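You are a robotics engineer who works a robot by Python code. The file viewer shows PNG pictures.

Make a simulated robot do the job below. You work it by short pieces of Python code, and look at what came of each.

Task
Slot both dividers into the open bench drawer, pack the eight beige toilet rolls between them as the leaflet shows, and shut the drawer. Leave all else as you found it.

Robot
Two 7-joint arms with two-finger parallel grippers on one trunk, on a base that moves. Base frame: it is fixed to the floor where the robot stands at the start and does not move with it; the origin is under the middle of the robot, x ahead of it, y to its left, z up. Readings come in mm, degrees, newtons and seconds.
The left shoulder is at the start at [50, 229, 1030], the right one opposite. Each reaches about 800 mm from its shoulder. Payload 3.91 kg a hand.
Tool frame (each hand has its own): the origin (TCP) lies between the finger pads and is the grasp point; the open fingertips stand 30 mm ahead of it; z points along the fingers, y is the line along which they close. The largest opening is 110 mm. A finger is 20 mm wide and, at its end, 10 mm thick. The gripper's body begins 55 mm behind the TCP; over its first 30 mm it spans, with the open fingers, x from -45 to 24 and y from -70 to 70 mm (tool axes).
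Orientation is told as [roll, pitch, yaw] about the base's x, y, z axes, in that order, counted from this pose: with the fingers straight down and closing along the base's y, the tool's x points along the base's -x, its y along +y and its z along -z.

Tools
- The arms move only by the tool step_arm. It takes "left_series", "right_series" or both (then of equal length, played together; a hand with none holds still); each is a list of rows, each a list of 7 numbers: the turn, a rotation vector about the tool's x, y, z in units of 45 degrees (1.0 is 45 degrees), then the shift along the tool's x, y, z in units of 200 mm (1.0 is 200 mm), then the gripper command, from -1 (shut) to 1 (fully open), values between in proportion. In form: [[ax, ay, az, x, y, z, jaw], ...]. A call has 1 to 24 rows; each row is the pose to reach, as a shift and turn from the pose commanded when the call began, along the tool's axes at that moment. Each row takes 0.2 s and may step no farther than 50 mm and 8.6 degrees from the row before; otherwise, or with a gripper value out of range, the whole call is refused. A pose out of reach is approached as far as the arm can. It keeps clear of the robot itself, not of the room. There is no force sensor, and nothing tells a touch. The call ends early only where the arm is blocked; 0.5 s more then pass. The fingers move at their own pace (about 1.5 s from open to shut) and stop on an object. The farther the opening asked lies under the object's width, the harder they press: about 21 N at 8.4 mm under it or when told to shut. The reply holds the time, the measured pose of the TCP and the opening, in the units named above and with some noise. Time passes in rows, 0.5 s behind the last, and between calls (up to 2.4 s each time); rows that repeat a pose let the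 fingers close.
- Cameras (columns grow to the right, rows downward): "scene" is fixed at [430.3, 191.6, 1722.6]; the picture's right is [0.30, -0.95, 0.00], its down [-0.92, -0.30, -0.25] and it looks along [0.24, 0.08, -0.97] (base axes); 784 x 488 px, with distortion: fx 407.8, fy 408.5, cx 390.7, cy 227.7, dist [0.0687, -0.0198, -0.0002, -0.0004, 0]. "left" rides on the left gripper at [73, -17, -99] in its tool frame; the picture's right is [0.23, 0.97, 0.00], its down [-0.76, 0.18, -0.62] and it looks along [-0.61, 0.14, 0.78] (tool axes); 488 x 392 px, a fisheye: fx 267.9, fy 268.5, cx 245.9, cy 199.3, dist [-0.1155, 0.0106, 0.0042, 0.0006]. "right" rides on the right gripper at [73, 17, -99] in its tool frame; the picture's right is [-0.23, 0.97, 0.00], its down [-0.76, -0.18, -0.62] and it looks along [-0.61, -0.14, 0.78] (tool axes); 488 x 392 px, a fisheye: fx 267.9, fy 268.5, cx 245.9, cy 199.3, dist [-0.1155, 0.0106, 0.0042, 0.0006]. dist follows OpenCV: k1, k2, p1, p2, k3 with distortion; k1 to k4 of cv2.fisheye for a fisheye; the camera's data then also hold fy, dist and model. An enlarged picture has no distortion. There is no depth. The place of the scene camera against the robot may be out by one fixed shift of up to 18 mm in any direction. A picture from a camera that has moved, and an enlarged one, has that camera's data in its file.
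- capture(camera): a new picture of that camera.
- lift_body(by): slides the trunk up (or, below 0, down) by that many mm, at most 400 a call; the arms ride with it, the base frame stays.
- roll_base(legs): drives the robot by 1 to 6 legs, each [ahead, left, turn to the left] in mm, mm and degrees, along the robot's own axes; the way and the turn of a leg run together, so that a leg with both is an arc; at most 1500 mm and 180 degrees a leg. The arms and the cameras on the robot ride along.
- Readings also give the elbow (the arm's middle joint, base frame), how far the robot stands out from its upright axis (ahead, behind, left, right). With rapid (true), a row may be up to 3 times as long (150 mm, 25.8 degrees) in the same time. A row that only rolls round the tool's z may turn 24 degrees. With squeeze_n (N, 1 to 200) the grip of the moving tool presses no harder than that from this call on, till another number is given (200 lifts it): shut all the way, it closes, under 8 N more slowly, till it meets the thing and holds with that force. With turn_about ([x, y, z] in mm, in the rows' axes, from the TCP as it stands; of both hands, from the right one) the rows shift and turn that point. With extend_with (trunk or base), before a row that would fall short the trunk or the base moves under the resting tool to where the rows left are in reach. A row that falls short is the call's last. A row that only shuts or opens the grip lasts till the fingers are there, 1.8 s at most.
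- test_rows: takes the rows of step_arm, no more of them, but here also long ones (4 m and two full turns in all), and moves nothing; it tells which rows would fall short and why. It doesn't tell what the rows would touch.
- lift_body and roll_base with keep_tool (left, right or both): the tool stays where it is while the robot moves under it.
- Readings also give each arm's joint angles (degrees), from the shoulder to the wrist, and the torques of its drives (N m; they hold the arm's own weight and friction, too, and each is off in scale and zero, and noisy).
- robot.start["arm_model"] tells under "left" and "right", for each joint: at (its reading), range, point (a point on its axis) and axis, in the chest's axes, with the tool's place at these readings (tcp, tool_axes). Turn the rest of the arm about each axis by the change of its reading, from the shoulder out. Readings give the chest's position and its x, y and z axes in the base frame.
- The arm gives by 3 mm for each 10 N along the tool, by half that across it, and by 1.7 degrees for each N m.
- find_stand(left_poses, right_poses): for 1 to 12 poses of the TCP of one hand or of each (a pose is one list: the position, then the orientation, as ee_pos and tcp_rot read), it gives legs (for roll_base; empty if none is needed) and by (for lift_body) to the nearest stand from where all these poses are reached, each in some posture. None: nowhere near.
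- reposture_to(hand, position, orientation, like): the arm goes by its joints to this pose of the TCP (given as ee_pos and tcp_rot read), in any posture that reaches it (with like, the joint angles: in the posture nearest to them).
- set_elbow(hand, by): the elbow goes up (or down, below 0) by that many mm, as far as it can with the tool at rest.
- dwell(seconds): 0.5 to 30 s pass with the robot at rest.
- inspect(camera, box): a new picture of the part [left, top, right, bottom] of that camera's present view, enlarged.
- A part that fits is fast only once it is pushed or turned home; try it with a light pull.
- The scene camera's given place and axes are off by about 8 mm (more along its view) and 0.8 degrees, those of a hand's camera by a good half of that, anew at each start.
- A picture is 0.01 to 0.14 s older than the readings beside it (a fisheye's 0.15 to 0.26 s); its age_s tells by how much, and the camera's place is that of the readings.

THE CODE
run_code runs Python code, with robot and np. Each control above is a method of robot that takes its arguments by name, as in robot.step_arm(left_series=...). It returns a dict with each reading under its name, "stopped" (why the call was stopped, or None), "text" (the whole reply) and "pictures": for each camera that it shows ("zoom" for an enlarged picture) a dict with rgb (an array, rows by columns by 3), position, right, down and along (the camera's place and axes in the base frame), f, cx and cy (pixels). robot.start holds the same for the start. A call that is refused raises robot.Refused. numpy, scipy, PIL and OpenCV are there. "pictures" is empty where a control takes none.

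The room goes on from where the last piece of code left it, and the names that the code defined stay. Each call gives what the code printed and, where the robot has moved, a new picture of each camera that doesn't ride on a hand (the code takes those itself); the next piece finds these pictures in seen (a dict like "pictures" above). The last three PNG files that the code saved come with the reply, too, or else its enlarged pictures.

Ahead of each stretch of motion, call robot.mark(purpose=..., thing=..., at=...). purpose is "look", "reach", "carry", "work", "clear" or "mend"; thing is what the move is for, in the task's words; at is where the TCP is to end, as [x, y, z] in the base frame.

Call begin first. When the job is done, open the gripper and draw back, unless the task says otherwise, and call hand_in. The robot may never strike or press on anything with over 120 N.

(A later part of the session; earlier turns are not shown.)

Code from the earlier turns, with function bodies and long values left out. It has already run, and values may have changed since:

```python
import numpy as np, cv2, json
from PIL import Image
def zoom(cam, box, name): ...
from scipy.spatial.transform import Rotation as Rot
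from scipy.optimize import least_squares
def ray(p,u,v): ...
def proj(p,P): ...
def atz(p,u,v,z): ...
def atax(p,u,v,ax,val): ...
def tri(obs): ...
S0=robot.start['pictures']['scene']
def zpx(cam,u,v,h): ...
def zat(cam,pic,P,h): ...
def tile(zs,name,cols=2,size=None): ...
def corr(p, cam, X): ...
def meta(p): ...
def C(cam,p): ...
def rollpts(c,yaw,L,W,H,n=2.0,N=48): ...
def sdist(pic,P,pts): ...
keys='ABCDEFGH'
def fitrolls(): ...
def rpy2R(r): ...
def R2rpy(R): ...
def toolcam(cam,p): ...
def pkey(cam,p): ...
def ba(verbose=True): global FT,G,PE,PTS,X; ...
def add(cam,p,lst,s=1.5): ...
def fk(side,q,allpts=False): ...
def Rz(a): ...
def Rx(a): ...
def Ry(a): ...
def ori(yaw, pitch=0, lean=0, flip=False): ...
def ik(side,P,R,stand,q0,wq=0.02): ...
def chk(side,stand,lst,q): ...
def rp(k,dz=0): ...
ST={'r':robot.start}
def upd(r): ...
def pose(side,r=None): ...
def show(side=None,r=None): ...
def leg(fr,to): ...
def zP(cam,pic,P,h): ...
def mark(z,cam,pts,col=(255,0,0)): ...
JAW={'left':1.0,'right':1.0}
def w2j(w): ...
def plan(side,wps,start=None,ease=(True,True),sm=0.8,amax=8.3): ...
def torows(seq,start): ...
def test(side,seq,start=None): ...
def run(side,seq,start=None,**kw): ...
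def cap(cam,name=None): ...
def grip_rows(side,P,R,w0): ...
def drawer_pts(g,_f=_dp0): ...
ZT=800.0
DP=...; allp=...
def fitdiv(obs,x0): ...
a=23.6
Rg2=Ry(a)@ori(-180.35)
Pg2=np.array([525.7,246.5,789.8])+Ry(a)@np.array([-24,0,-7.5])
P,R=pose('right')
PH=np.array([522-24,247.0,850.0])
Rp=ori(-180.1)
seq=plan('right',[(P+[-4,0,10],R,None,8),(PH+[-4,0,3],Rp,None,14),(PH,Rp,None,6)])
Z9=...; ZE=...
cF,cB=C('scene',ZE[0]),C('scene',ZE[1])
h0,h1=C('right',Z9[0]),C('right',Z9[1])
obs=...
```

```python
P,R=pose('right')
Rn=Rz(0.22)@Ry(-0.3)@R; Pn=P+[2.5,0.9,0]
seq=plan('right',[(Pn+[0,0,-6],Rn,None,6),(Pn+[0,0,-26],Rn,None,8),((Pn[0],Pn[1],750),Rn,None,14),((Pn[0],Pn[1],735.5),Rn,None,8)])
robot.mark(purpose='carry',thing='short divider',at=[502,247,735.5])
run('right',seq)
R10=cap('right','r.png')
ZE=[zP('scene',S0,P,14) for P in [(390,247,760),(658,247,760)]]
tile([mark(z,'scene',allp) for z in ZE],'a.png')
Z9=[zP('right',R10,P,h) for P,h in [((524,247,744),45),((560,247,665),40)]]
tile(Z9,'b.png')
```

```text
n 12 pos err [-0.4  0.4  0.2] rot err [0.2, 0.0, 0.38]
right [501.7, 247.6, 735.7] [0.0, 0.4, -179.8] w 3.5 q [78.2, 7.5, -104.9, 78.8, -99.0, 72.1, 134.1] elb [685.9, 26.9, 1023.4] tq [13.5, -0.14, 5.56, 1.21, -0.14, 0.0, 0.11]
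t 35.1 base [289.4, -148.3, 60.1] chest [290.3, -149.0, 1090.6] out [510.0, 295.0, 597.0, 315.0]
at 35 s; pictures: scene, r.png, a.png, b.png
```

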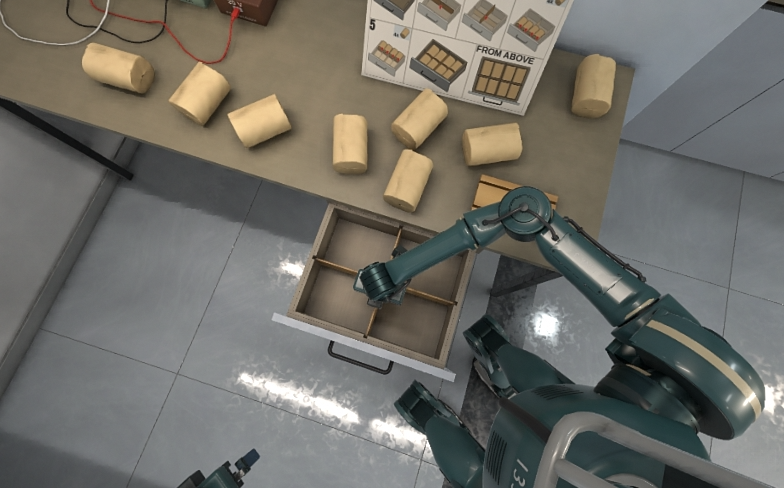

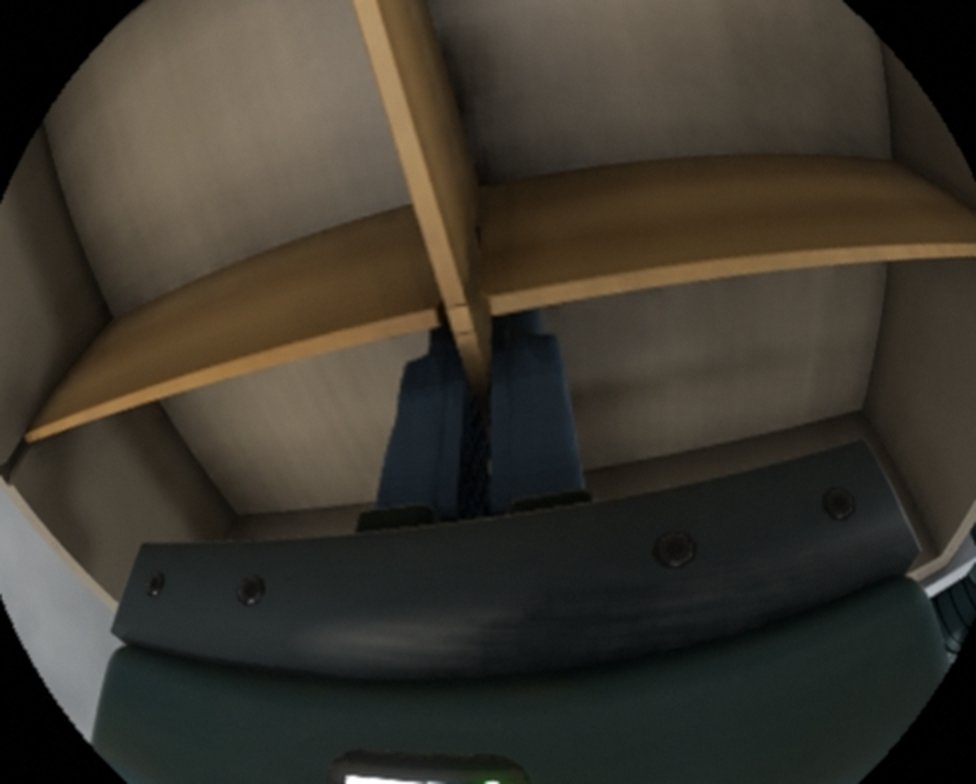

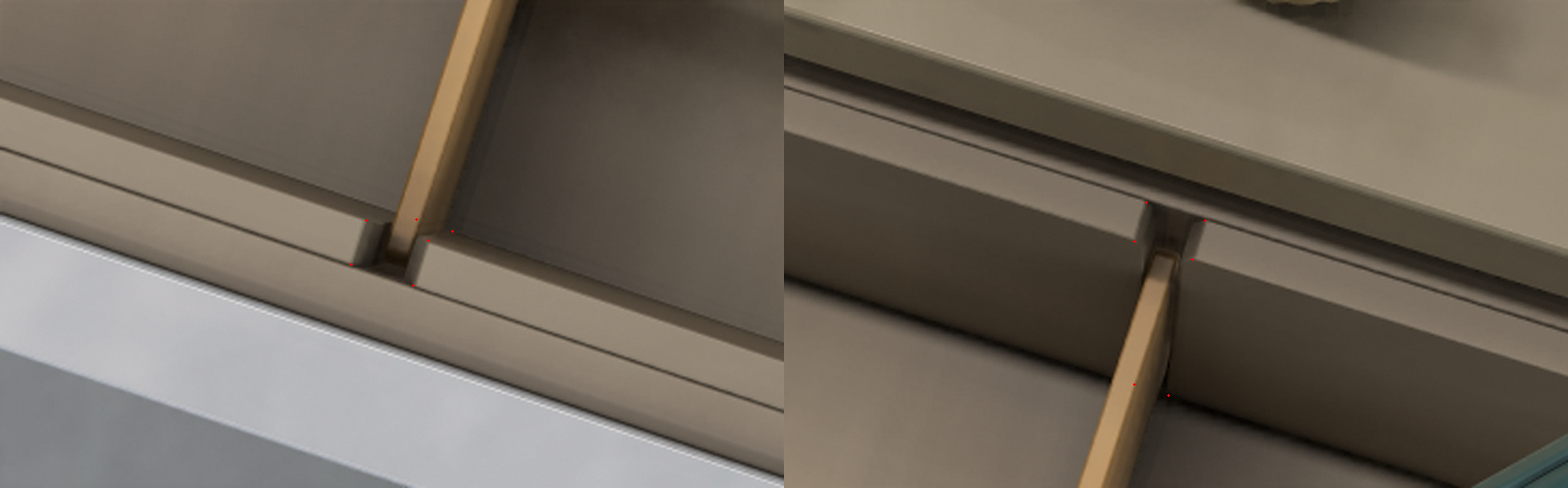

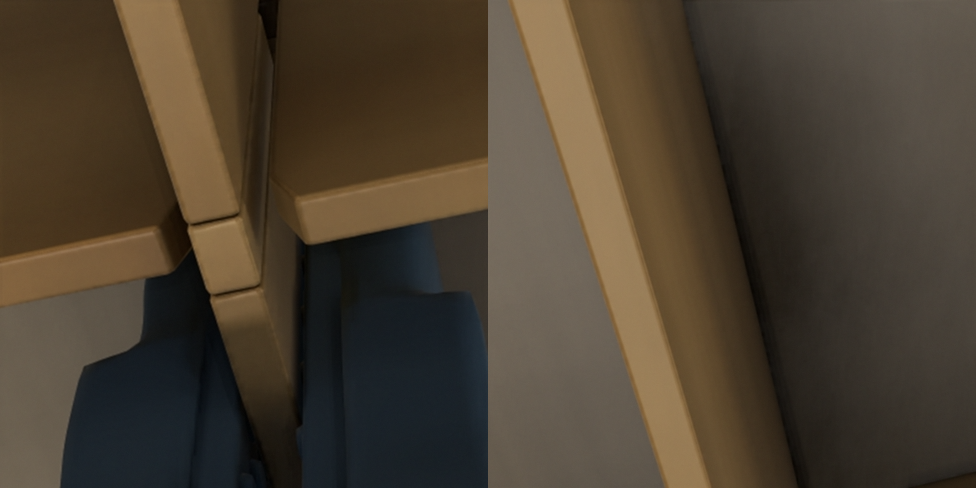

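```python
ROLL,RD=fitrolls()
for k in keys: print(k,ROLL[k])
def grasp_pose(k,pitch=0,flip=False,d=4,lean=0):
    R=ori(ROLL[k][2],pitch,lean,flip); c=np.r_[ROLL[k][:2],ZT+37.5]
    return c+R[:,2]*(d-30),R
P,R=pose('right')
PHg,RH=grasp_pose('H',15,True,5)
JAW['right']=w2j(24)
seq=[(P,R,w2j(24))]+plan('right',[(P+[0,0,85],R,40,35),((640,165,930),ori(-180+2,-4),80,47),(PHg-RH[:,2]*70+[-25,10,0],RH,102,48),(PHg-RH[:,2]*40,RH,102,30),(PHg,RH,102,22)],start=(P,R))
test('right',seq)
print(PHg,R2rpy(RH))
for P_,R_,j in seq: print(P_,R2rpy(R_),round((j+1)*55))
```

```text
[117.5  79.   74.7   2.7] 2.1440337787430233
A [ 806.6 1007.6  -89.2]
B [804.5 799.9 -11. ]
C [785.2 638.5 -45.6]
D [794.7 417.7  18.3]
E [905.6 281.1 -22.8]
F [749.1 260.6  -3.9]
G [895.  102.1 -64.4]
H [1111.3  -91.7    5.7]
23 rows: every row is in reach
[1104.9  -92.4  861.6] [   0.    15.  -174.3]
[501.7 247.6 735.7] [   0.     0.4 -179.8] 24
[501.7 247.6 750.7] [   0.     0.4 -179.8] 27
[501.7 247.6 784.2] [   0.     0.4 -179.8] 33
[504.5 245.9 817.2] [  -0.     0.5 -179.8] 40
[531.1 230.  843.9] [  -0.     1.2 -179.4] 49
[563.2 210.9 869.3] [  -0.    2. -179.] 58
[595.2 191.7 894.6] [  -0.     2.8 -178.6] 67
[627.4 172.5 919.7] [  -0.     3.7 -178.2] 76
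[664.  150.8 929.9] [  -0.     4.6 -177.8] 81
[703.7 127.4 929.9] [  -0.     5.7 -177.4] 83
[743.4 103.9 929.8] [  -0.1    6.7 -177.1] 85
[783.1  80.5 929.7] [  -0.1    7.7 -176.8] 87
[823.6  56.5 929.7] [  -0.1    8.8 -176.4] 90
[863.3  33.1 929.6] [  -0.1    9.8 -176.1] 92
[903.    9.6 929.5] [  -0.1   10.9 -175.7] 94
[942.7 -13.8 929.5] [  -0.1   11.9 -175.4] 96
[982.4 -37.3 929.4] [  -0.1   12.9 -175. ] 98
[1022.2  -60.7  929.3] [  -0.    14.  -174.7] 100
[1059.6  -82.   926.9] [  -0.    14.9 -174.4] 102
[1083.   -90.1  910.5] [   0.    15.  -174.3] 102
[1097.   -93.1  890.9] [   0.    15.  -174.3] 102
[1102.5  -92.6  870.7] [   0.    15.  -174.3] 102
[1104.9  -92.4  861.6] [   0.    15.  -174.3] 102
at 35 s; pictures: scene
```

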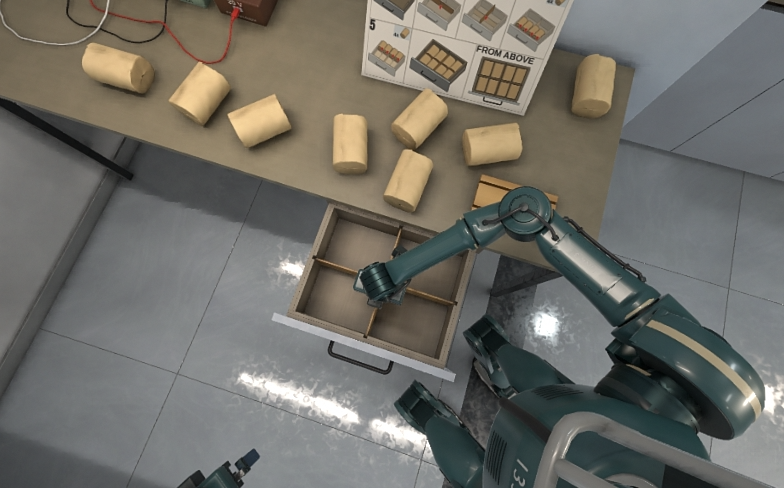

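```python
robot.mark(purpose='reach',thing='toilet roll',at=PHg.tolist())
run('right',seq)
R11=cap('right','r.png')
ZV=zpx('scene',385,285,85); Image.fromarray(ZV['rgb']).save('a.png')
def rollmodel(k): return rollpts([*ROLL[k][:2],ZT+RD[2]/2],ROLL[k][2],*RD)
im=cv2.resize(R11['rgb'],(976,784),interpolation=cv2.INTER_LANCZOS4)
for u,v in proj(C('right',R11),rollmodel('H')): cv2.circle(im,(int(2*u),int(2*v)),2,(255,0,0),-1)
Image.fromarray(im).save('r.png')
```

```text
n 23 pos err [-1.5 -3.  -0.7] rot err [0.09, 0.11, -0.16]
right [1103.4, -95.4, 860.9] [-0.1, 14.9, -174.5] w 102.1 q [88.9, 74.8, -98.6, 56.6, -94.1, 69.8, 38.2] elb [818.1, -280.4, 1085.8] tq [8.75, 2.26, 5.28, 0.2, -0.33, -0.23, 0.08]
t 40.6 base [289.4, -148.3, 60.1] chest [290.3, -149.0, 1091.0] out [514.0, 295.0, 597.0, 744.0]
at 41 s; pictures: scene, a.png, r.png
```

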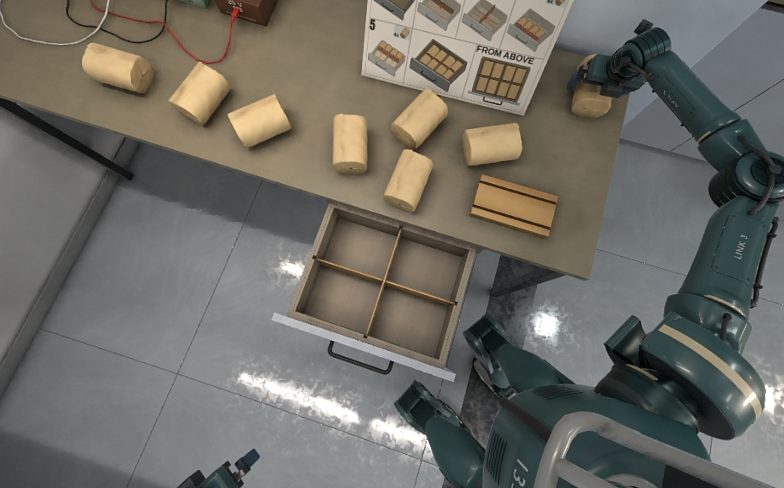

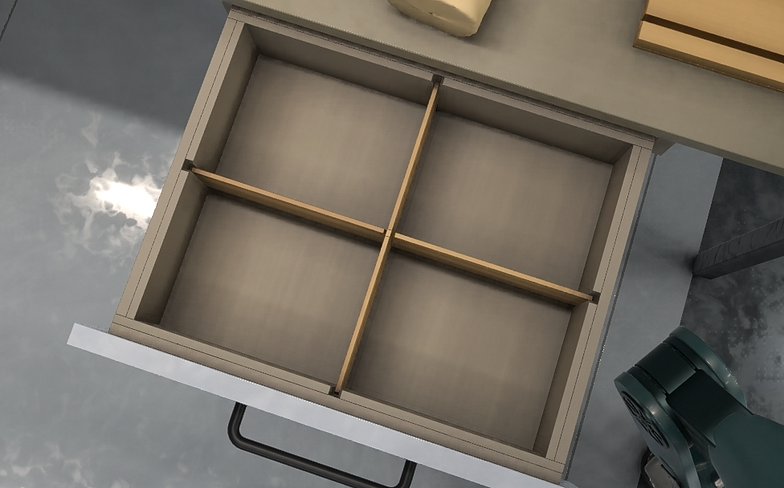

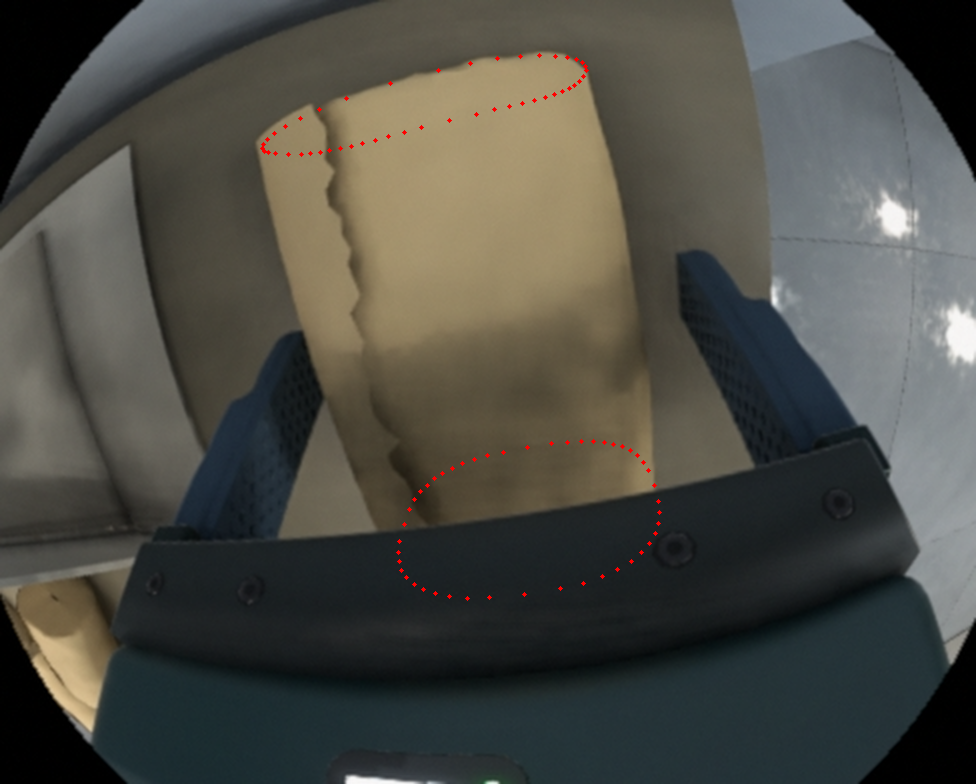

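```python
ZC=[zP('scene',S0,P,16) for P in [(420,247,744),(630,247,744),(524,100,744),(524,395,744)]]
tile(ZC,'a.png')
PHg,RH=grasp_pose('H',8,True,4); PHg=PHg+[0,0.4,0]
seq=plan('right',[(PHg,RH,88,10)]); test('right',seq)
print(ik('right',PHg,RH,(290.3,-149,60.1,1091),np.array(ST['r']['right_joint angles'])))
```

```text
2 rows: every row is in reach
(array([ 88. ,  68.4, -97. ,  42.8, -87.8,  76.4,  29.2]), np.float64(0.007133245322328988), array([ 823.3, -245.4, 1083.8]), np.float64(582.6255217348003))
at 41 s; pictures: scene, a.png
```

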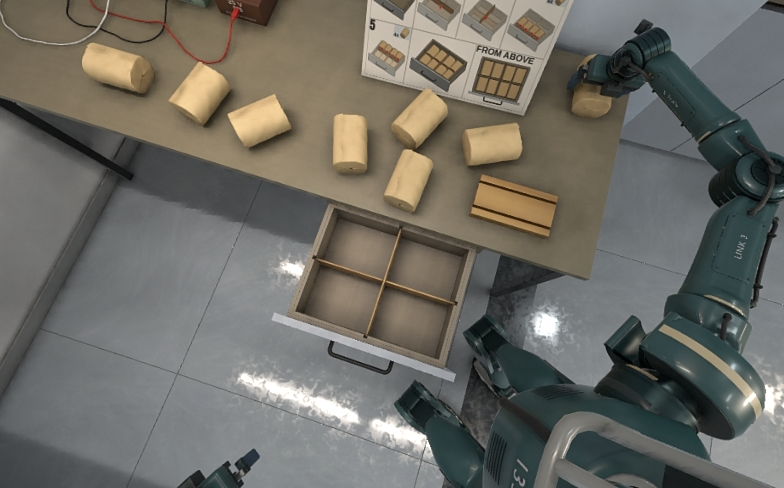

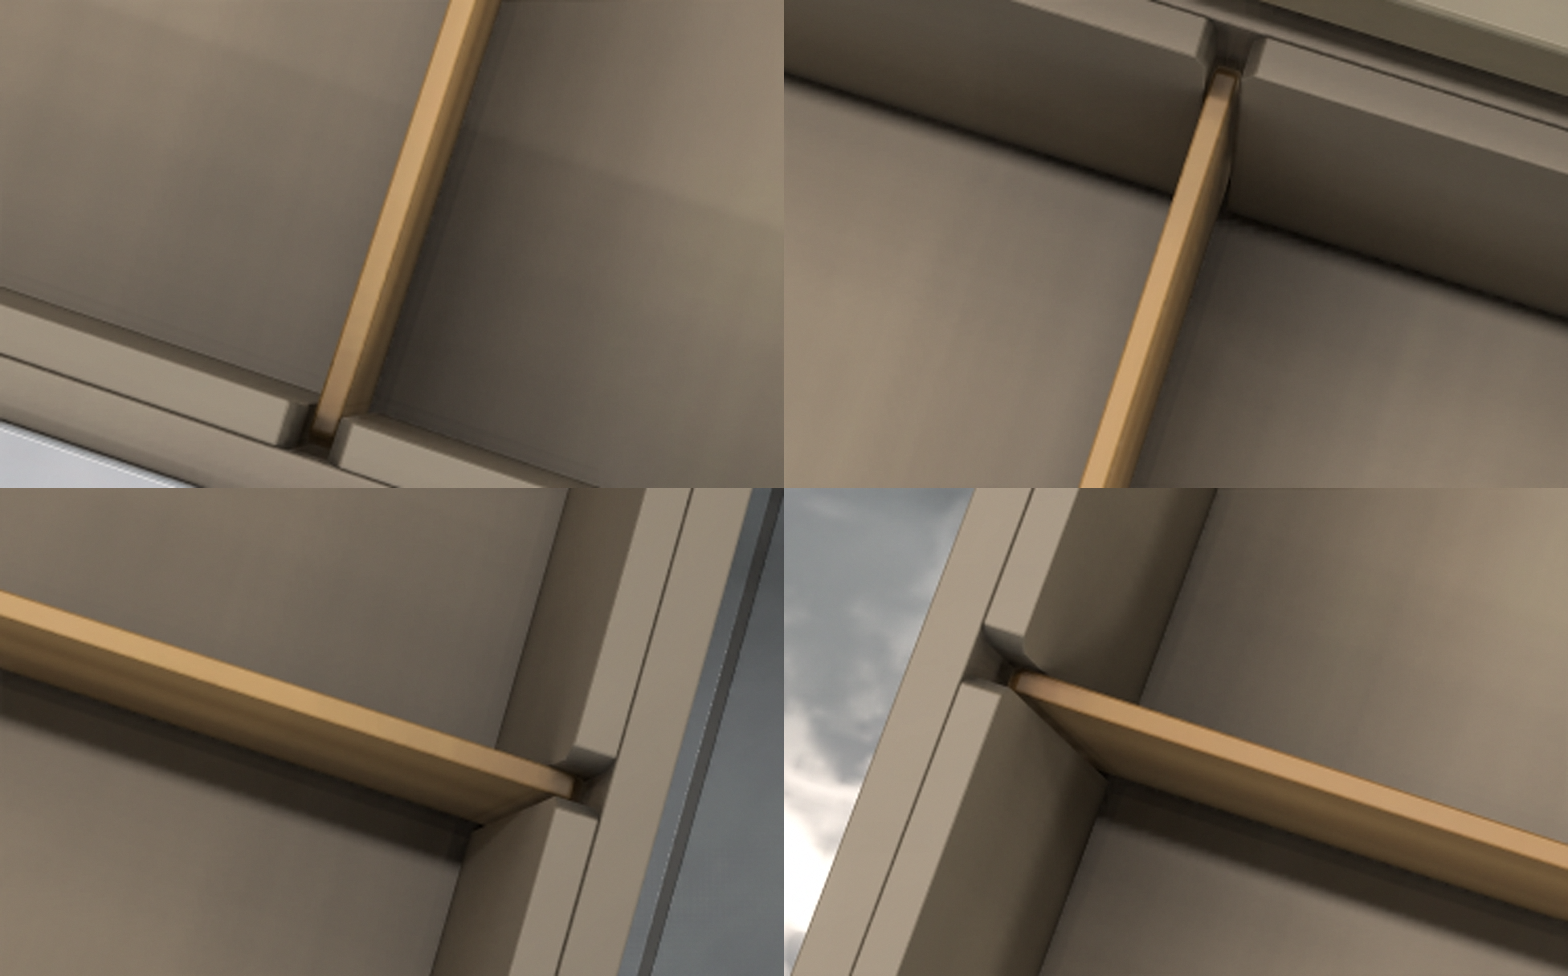

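```python
c=[C('scene',z) for z in ZC]
print('short front',atz(c[0],319,410,744.4),atz(c[0],339,417,744.4),atz(c[0],452,0,744.4),atz(c[0],474,0,744.4))
print('short back',atz(c[1],1216-784,70,744.4),atz(c[1],1237-784,76,744.4),atz(c[1],1082-784,488,744.4),atz(c[1],1105-784,488,744.4))
print('long R',atz(c[2],0,591-488,744.4),atz(c[2],0,614-488,744.4),atz(c[2],574,775-488,744.4),atz(c[2],569,796-488,744.4))
print('long L',atz(c[3],1021-784,672-488,744.4),atz(c[3],1014-784,691-488,744.4),atz(c[3],784,846-488,744.4),atz(c[3],784,868-488,744.4))
HIST={'left':[],'right':[]}; CH={}
def resync(side):
    CH[side]=pose(side); HIST[side]=[(CH[side],pose(side))]
def cmd(side,n=10):
    H=HIST[side][-n:]; c0=CH[side][0]
    def res(x):
        Rr=Rot.from_rotvec(np.radians(x[3:])).as_matrix(); r=[]
        for (Pc,Rc),(Pm,Rm) in H:
            r+=list((Rr@(Pc-c0)+c0+x[:3]-Pm)/1.1)+list(np.degrees(Rot.from_matrix(Rr@Rc@Rm.T).as_rotvec())/0.2)
        return r
    x=least_squares(res,np.zeros(6)).x; Rr=Rot.from_rotvec(np.radians(x[3:])).as_matrix()
    return c0+x[:3],Rr@CH[side][1]
def run(side,seq,start,log=True,**kw):
    assert len(seq)<=24,len(seq)
    rows=torows(seq,start)
    r=upd(robot.step_arm(**{side+'_series':rows},**kw)); JAW[side]=seq[-1][2]
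    Pc,Rc=CH[side]; l=np.array(rows[-1])
    CH[side]=(Pc+Rc@(l[3:6]*200),Rc@Rot.from_rotvec(np.radians(l[:3]*45)).as_matrix())
    if r.get('stopped'): resync(side)
    elif log: HIST[side].append((CH[side],pose(side)))
    P,R=pose(side)
    print('n',len(seq),'pos err',P-seq[-1][0],'rot err',np.degrees(Rot.from_matrix(R@seq[-1][1].T).as_rotvec()).round(2).tolist()); show(side)
    return r
def go(side,wps,pre=(),post=(),log=True,dry=False,sm=0.8,**kw):
    st=cmd(side); s0=st; j0=JAW[side]
    if pre: s0=pre[-1][:2]; JAW[side]=pre[-1][2]
    seq=list(pre)+(plan(side,wps,start=s0,sm=sm) if wps else []); JAW[side]=j0
    for j in post: seq.append((seq[-1][0],seq[-1][1],j))
    t=robot.test_rows(**{side+'_series':torows(seq[:24],st)})['text']
    if dry or 'every row is in reach' not in t or len(seq)>24:
        print(len(seq),'rows NOT RUN:',t[:700]); return seq
    run(side,seq,st,log,**kw); return seq
resync('right')
robot.mark(purpose='reach',thing='toilet roll',at=PHg.tolist())
_=go('right',[(PHg,RH,90,10)],post=[-1.0,-1.0])
R12=cap('right')
im=cv2.resize(R12['rgb'],(976,784),interpolation=cv2.INTER_LANCZOS4)
for u,v in proj(C('right',R12),rollmodel('H')): cv2.circle(im,(int(2*u),int(2*v)),2,(255,0,0),-1)
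Image.fromarray(im).save('r.png')
```

```text
short front [392.7 248.9 744.4] [392.6 245.7 744.4] [456.8 249.  744.4] [457.8 245.8 744.4]
short back [658.9 249.2 744.4] [658.9 245.7 744.4] [586.9 248.9 744.4] [588.  245.4 744.4]
long R [526.2 165.3 744.4] [522.7 164.3 744.4] [526.4  71.4 744.4] [523.   71.3 744.4]
long L [525.9 422.2 744.4] [522.7 422.2 744.4] [526.3 329.2 744.4] [523.  328.1 744.4]
n 4 pos err [ 0.3  1.5 -0.5] rot err [-0.38, -0.14, -0.14]
right [1108.0, -90.2, 862.7] [0.4, 8.1, -174.4] w 33.7 q [88.3, 67.7, -98.6, 42.4, -87.0, 75.8, 29.5] elb [825.0, -240.8, 1088.1] tq [9.75, 1.0, 4.1, 0.2, -0.25, -0.16, 0.04]
t 43.5 base [289.4, -148.3, 60.1] chest [290.2, -150.1, 1094.1] out [515.0, 295.0, 597.0, 758.0]
at 44 s; pictures: scene, r.png
```

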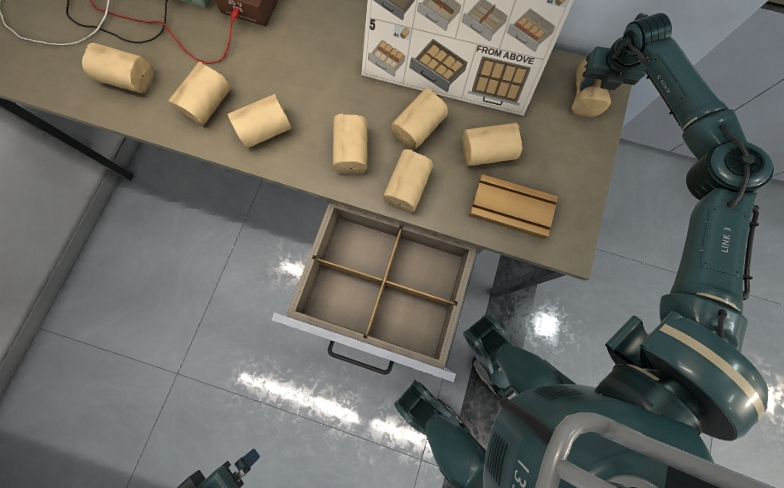

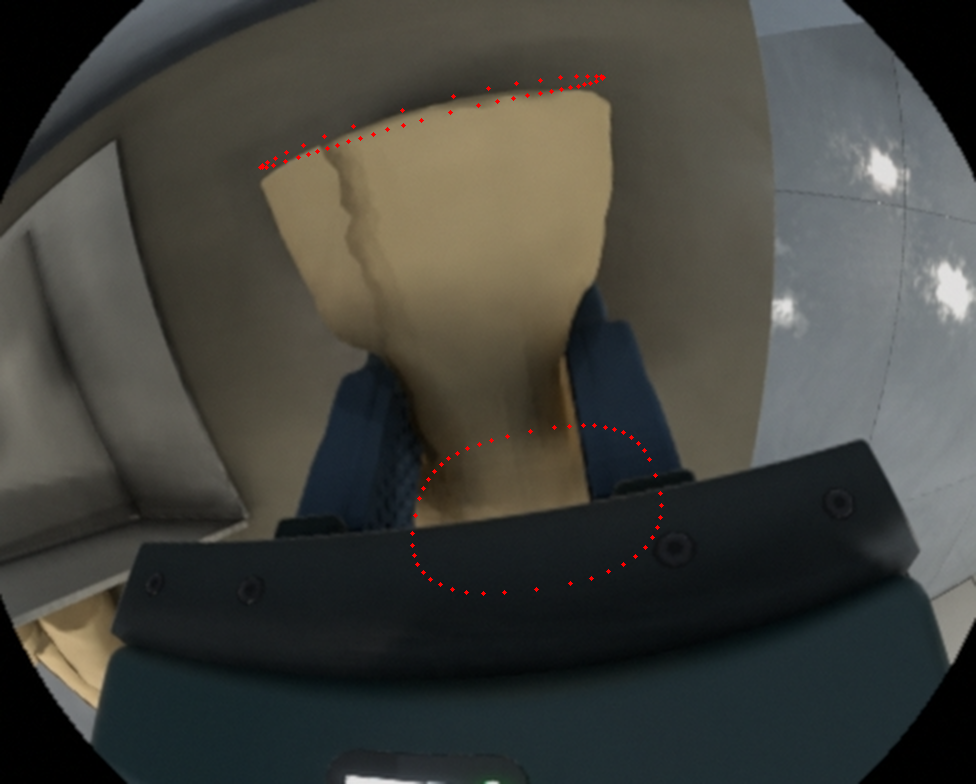

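```python
zH0=zpx('scene',594,86,42)
P,R=cmd('right')
robot.mark(purpose='carry',thing='toilet roll',at=[455,135,730])
_=go('right',[(P+[-8,2,22],R,None,14),(P+[-45,10,75],R,None,28)],pre=[(P,R,w2j(52))])
zH1=zpx('scene',594,90,42)
R13=cap('right','r.png'); tile([zH0,zH1],'a.png')
```

```text
n 7 pos err [-0.3  1.3  1.2] rot err [-0.11, 0.14, 0.44]
right [1062.6, -79.6, 939.2] [0.3, 7.9, -173.9] w 51.8 q [99.1, 75.8, -96.0, 63.0, -94.8, 87.7, 41.0] elb [818.0, -286.9, 1108.3] tq [8.19, -1.53, 5.02, 0.34, -0.06, -0.09, 0.01]
t 48.0 base [289.4, -148.3, 60.1] chest [290.2, -150.1, 1094.1] out [502.0, 295.0, 597.0, 714.0]
at 48 s; pictures: scene, r.png, a.png
```

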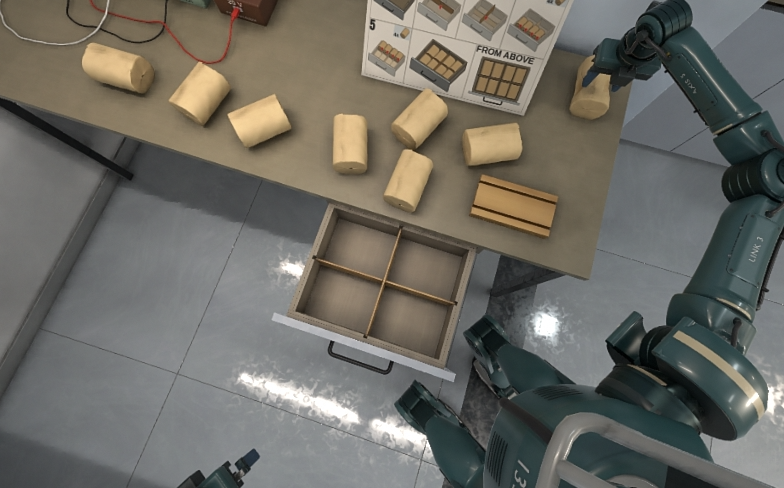

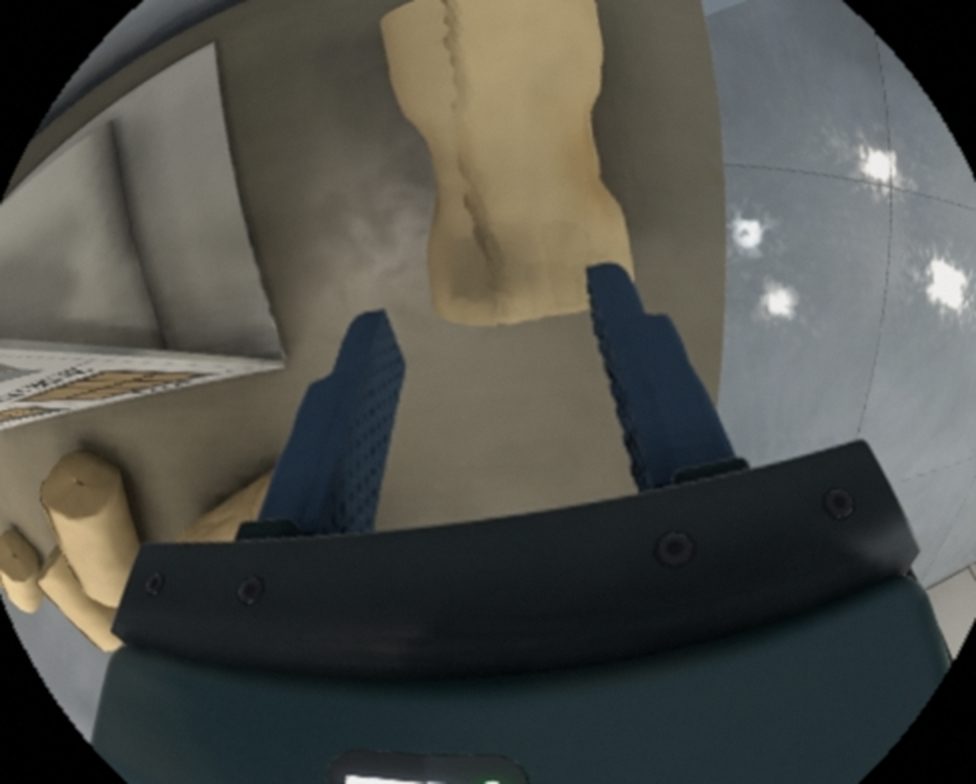

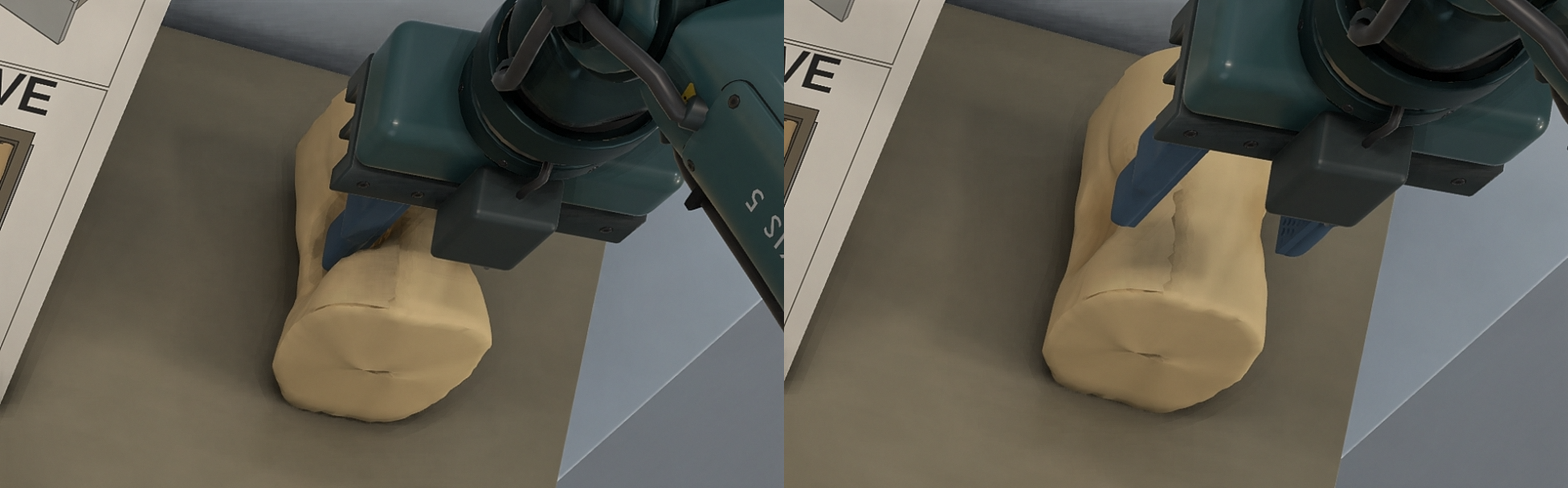

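```python
za=zpx('right',255,80,85)
robot.mark(purpose='mend',thing='toilet roll',at=[1107,-91,858])
upd(robot.dwell(seconds=3)); show('right'); HIST['right'].append((CH['right'],pose('right')))
zb=zpx('right',255,80,85); zH2=zpx('scene',594,90,42)
R14=cap('right','r.png'); tile([za,zb],'a.png'); tile([zH1,zH2],'b.png')
```

```text
right [1062.6, -79.6, 938.8] [0.4, 7.9, -173.9] w 51.8 q [99.0, 75.8, -96.0, 62.9, -94.7, 87.7, 40.9] elb [818.0, -286.9, 1108.3] tq [9.24, -1.43, 5.27, 0.83, -0.21, -0.12, 0.13]
t 51.2 base [289.4, -148.3, 60.1] chest [290.1, -150.1, 1094.1] out [502.0, 295.0, 597.0, 714.0]
at 51 s; pictures: scene, r.png, a.png, b.png
```

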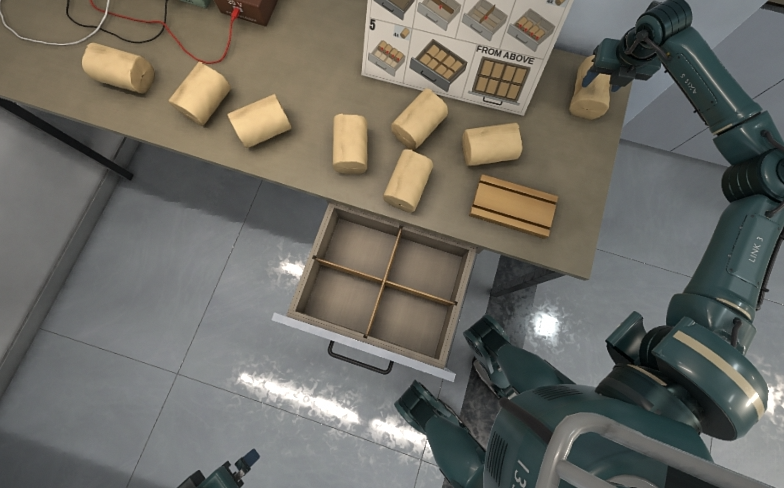

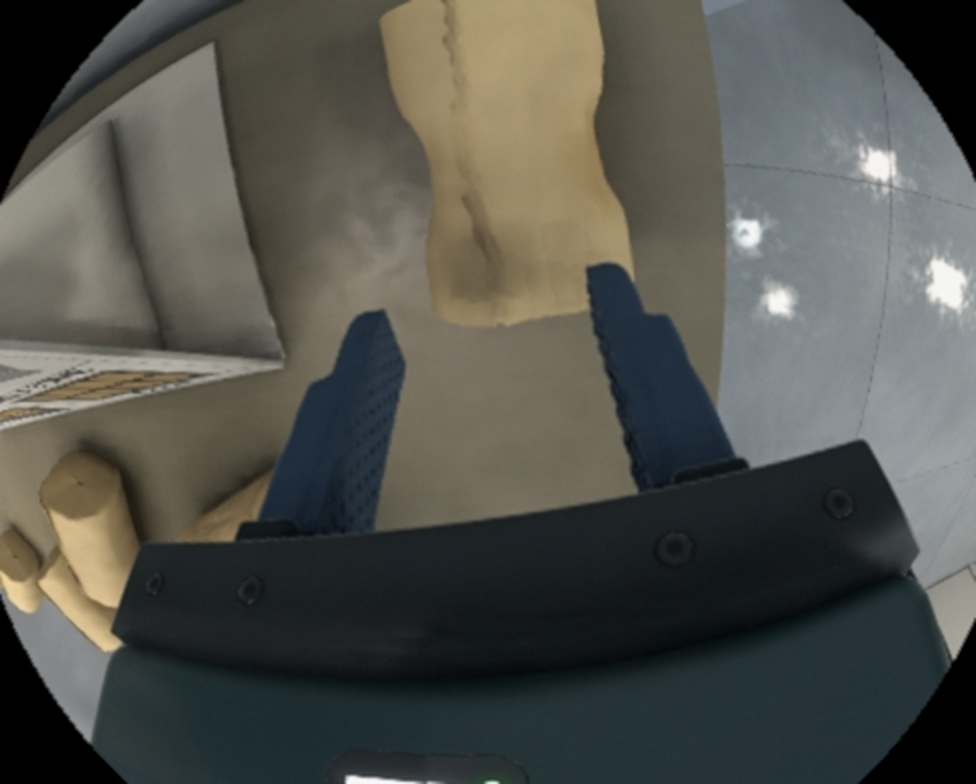

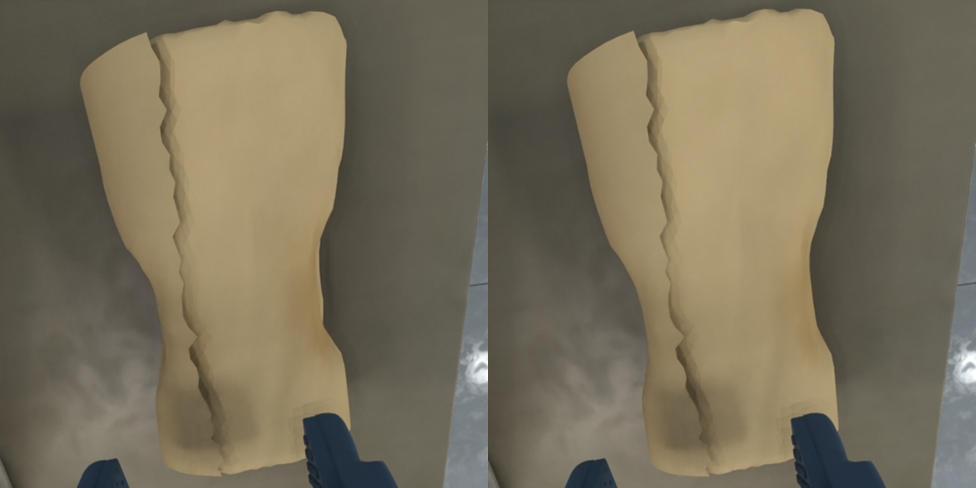

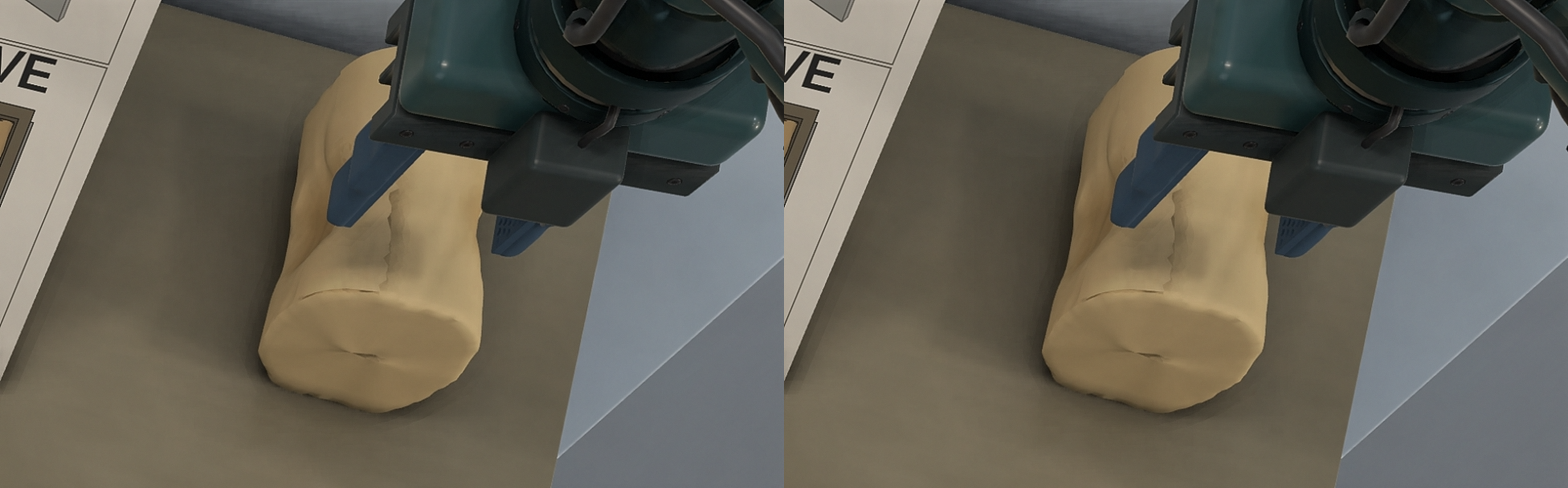

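```python
def over(z,cam,pts,col=(255,0,0),r=2):
    im=z['rgb'].copy()
    for u,v in proj(C(cam,z),pts):
        if 0<=u<im.shape[1] and 0<=v<im.shape[0]: cv2.circle(im,(int(round(u)),int(round(v))),r,col,-1)
    return im
tile([over(zb,'right',rollmodel('H')),over(zH2,'scene',rollmodel('H'))],'a.png')
c=C('right',zb)
print('waist',atz(c,648-488,330,845),atz(c,810-488,280,845))
c=C('right',za)
print('waist before',atz(c,160,330,845),atz(c,319,280,845))
```

```text
waist [1098.9  -60.2  845. ] [1108.  -120.4  845. ]
waist before [1098.8  -60.2  845. ] [1108.1 -119.4  845. ]
at 51 s; pictures: a.png
```

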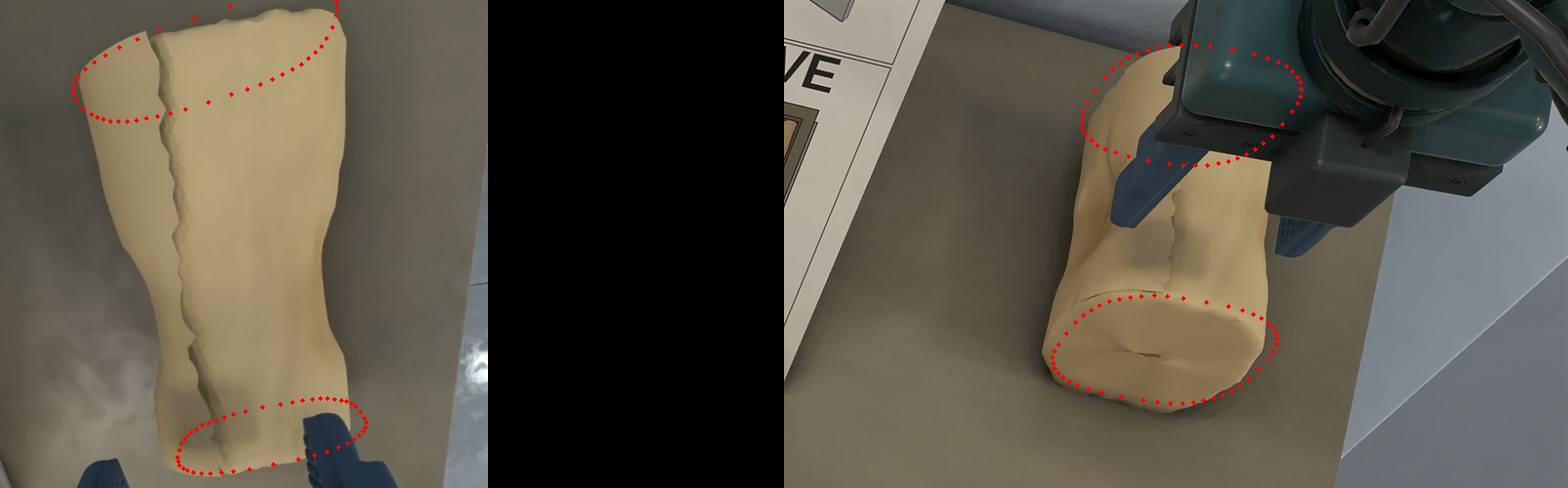

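```python
ROLL['H']=np.array([1109.8,-90.3,2.6])
PHg,RH=grasp_pose('H',8,True,10)
P,R=cmd('right')
robot.mark(purpose='mend',thing='toilet roll',at=PHg.tolist())
_=go('right',[(PHg-RH[:,2]*62+[-12,2,0],RH,94,18),(PHg-RH[:,2]*35,RH,94,22),(PHg,RH,94,18)],pre=[(P,R,w2j(75))],post=[-1.0,-1.0],squeeze_n=4)
R15=cap('right','r.png')
```

```text
n 10 pos err [-0.7  0.   0.5] rot err [0.3, -0.09, -0.06]
right [1106.3, -90.4, 857.8] [-0.3, 8.1, -177.5] w 56.7 q [86.1, 67.9, -96.3, 42.8, -87.8, 75.2, 32.8] elb [822.6, -245.7, 1084.4] tq [10.31, 2.48, 4.26, 0.52, -0.22, -0.11, 0.1]
t 56.3 base [289.4, -148.3, 60.1] chest [290.1, -150.1, 1094.1] out [515.0, 295.0, 597.0, 759.0]
at 56 s; pictures: scene, r.png
```

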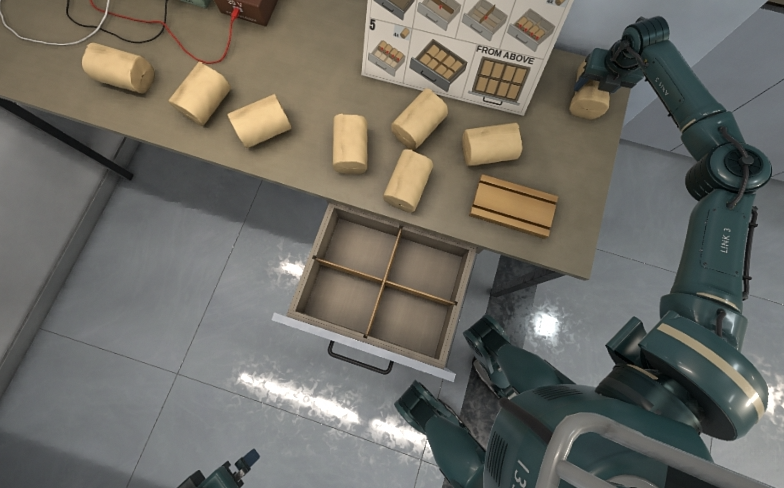

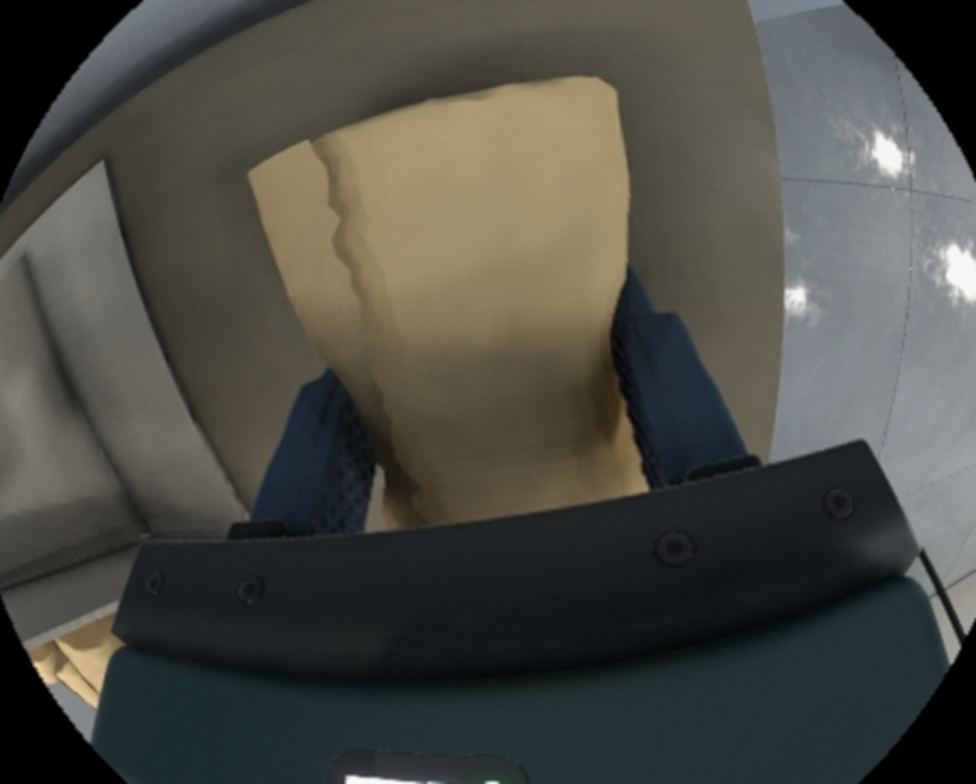

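```python
P,R=cmd('right')
robot.mark(purpose='carry',thing='toilet roll',at=[455,135,730])
_=go('right',[(P+[-5,1,20],R,None,14),(P+[-55,10,85],R,None,30)])
R16=cap('right','r.png'); Image.fromarray(zpx('scene',590,95,42)['rgb']).save('a.png')
```

```text
n 6 pos err [ 0.7  0.5 -0.7] rot err [0.25, -0.17, -0.15]
right [1052.6, -79.9, 941.7] [-0.3, 8.2, -177.6] w 56.6 q [97.8, 77.6, -93.0, 67.0, -96.0, 89.1, 46.6] elb [815.3, -296.2, 1105.8] tq [9.18, -0.44, 5.99, 0.75, -0.19, -0.02, 0.1]
t 58.0 base [289.4, -148.3, 60.1] chest [290.3, -150.1, 1094.1] out [496.0, 295.0, 596.0, 706.0]
at 58 s; pictures: scene, r.png, a.png
```

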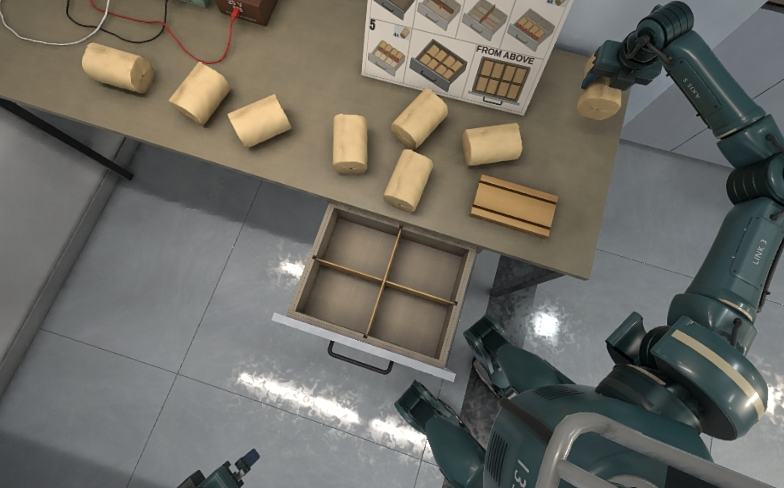

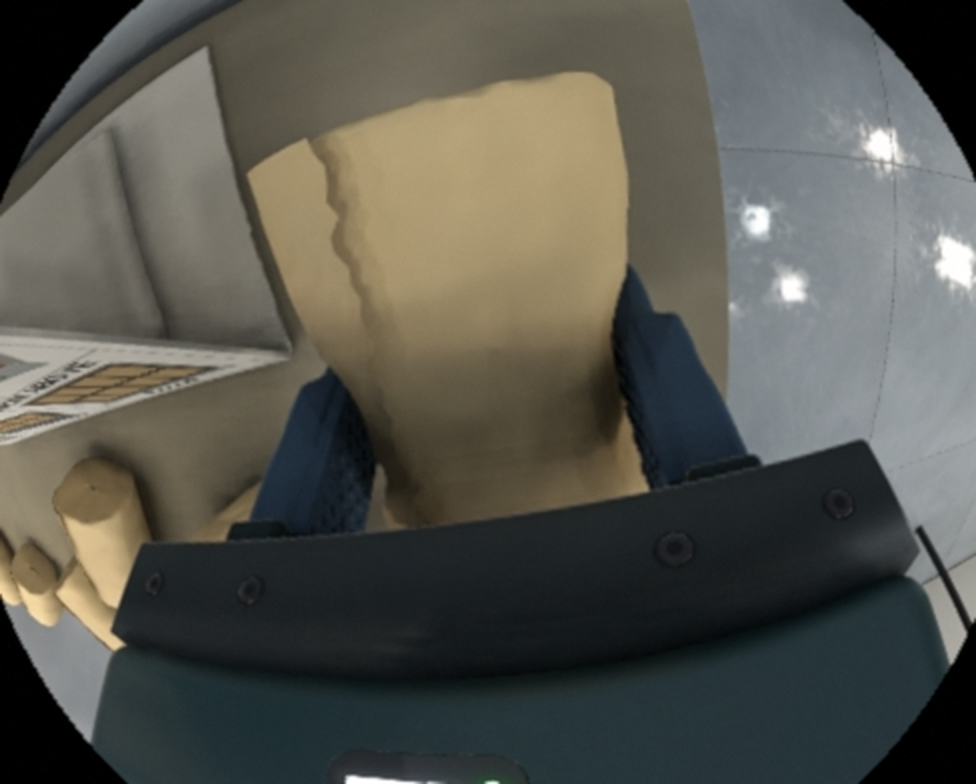

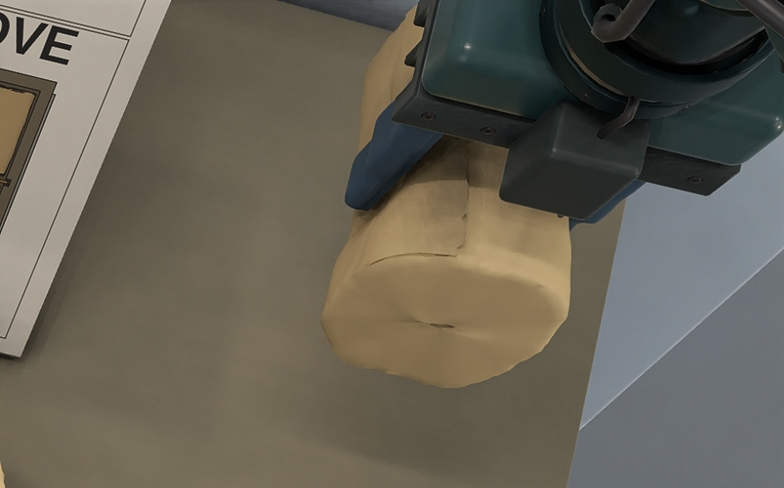

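```python
def place_pose(c,pitch=0,lean=0,flip=False,d=10,yaw=-0.1):
    R=ori(yaw,pitch,lean,flip); return np.array(c,float)+R[:,2]*(d-30),R
Ph,Rh=place_pose((458,128,812),8,-10,True,10)
P,R=cmd('right')
_=go('right',[((700,45,938),ori(1,8,-5,True),None,45),(Ph+[25,-3,70],Rh,None,42),(Ph+[0,0,25],Rh,None,28),(Ph,Rh,None,18)])
R17=cap('right','r.png')
def heldmodel(side,pitch,flip,d,L=117.5,W=79,H=75):
    P,R=pose(side); Rr=R@ori(0,pitch,0,flip).T
    return rollpts([0,0,0],0,L,W,H,2.7)@Rr.T+P-R[:,2]*(d-30)
zq=zP('scene',S0,(458,140,790),42); zr=zpx('right',230,170,150)
tile([over(zq,'scene',heldmodel('right',8,True,10)),over(zr,'right',heldmodel('right',8,True,10))],'a.png')
```

```text
n 19 pos err [ 0.5  2.4 -0.2] rot err [0.19, -0.02, -0.17]
right [455.7, 133.8, 831.3] [9.9, 7.9, -178.9] w 56.6 q [87.1, 8.7, -101.9, 105.0, -90.0, 90.1, 156.2] elb [692.8, 32.6, 1078.8] tq [12.22, 1.65, 5.76, 1.69, 0.04, 0.21, 0.05]
t 62.2 base [289.4, -148.3, 60.1] chest [290.8, -148.9, 1096.9] out [415.0, 295.0, 596.0, 313.0]
at 62 s; pictures: scene, r.png, a.png
```

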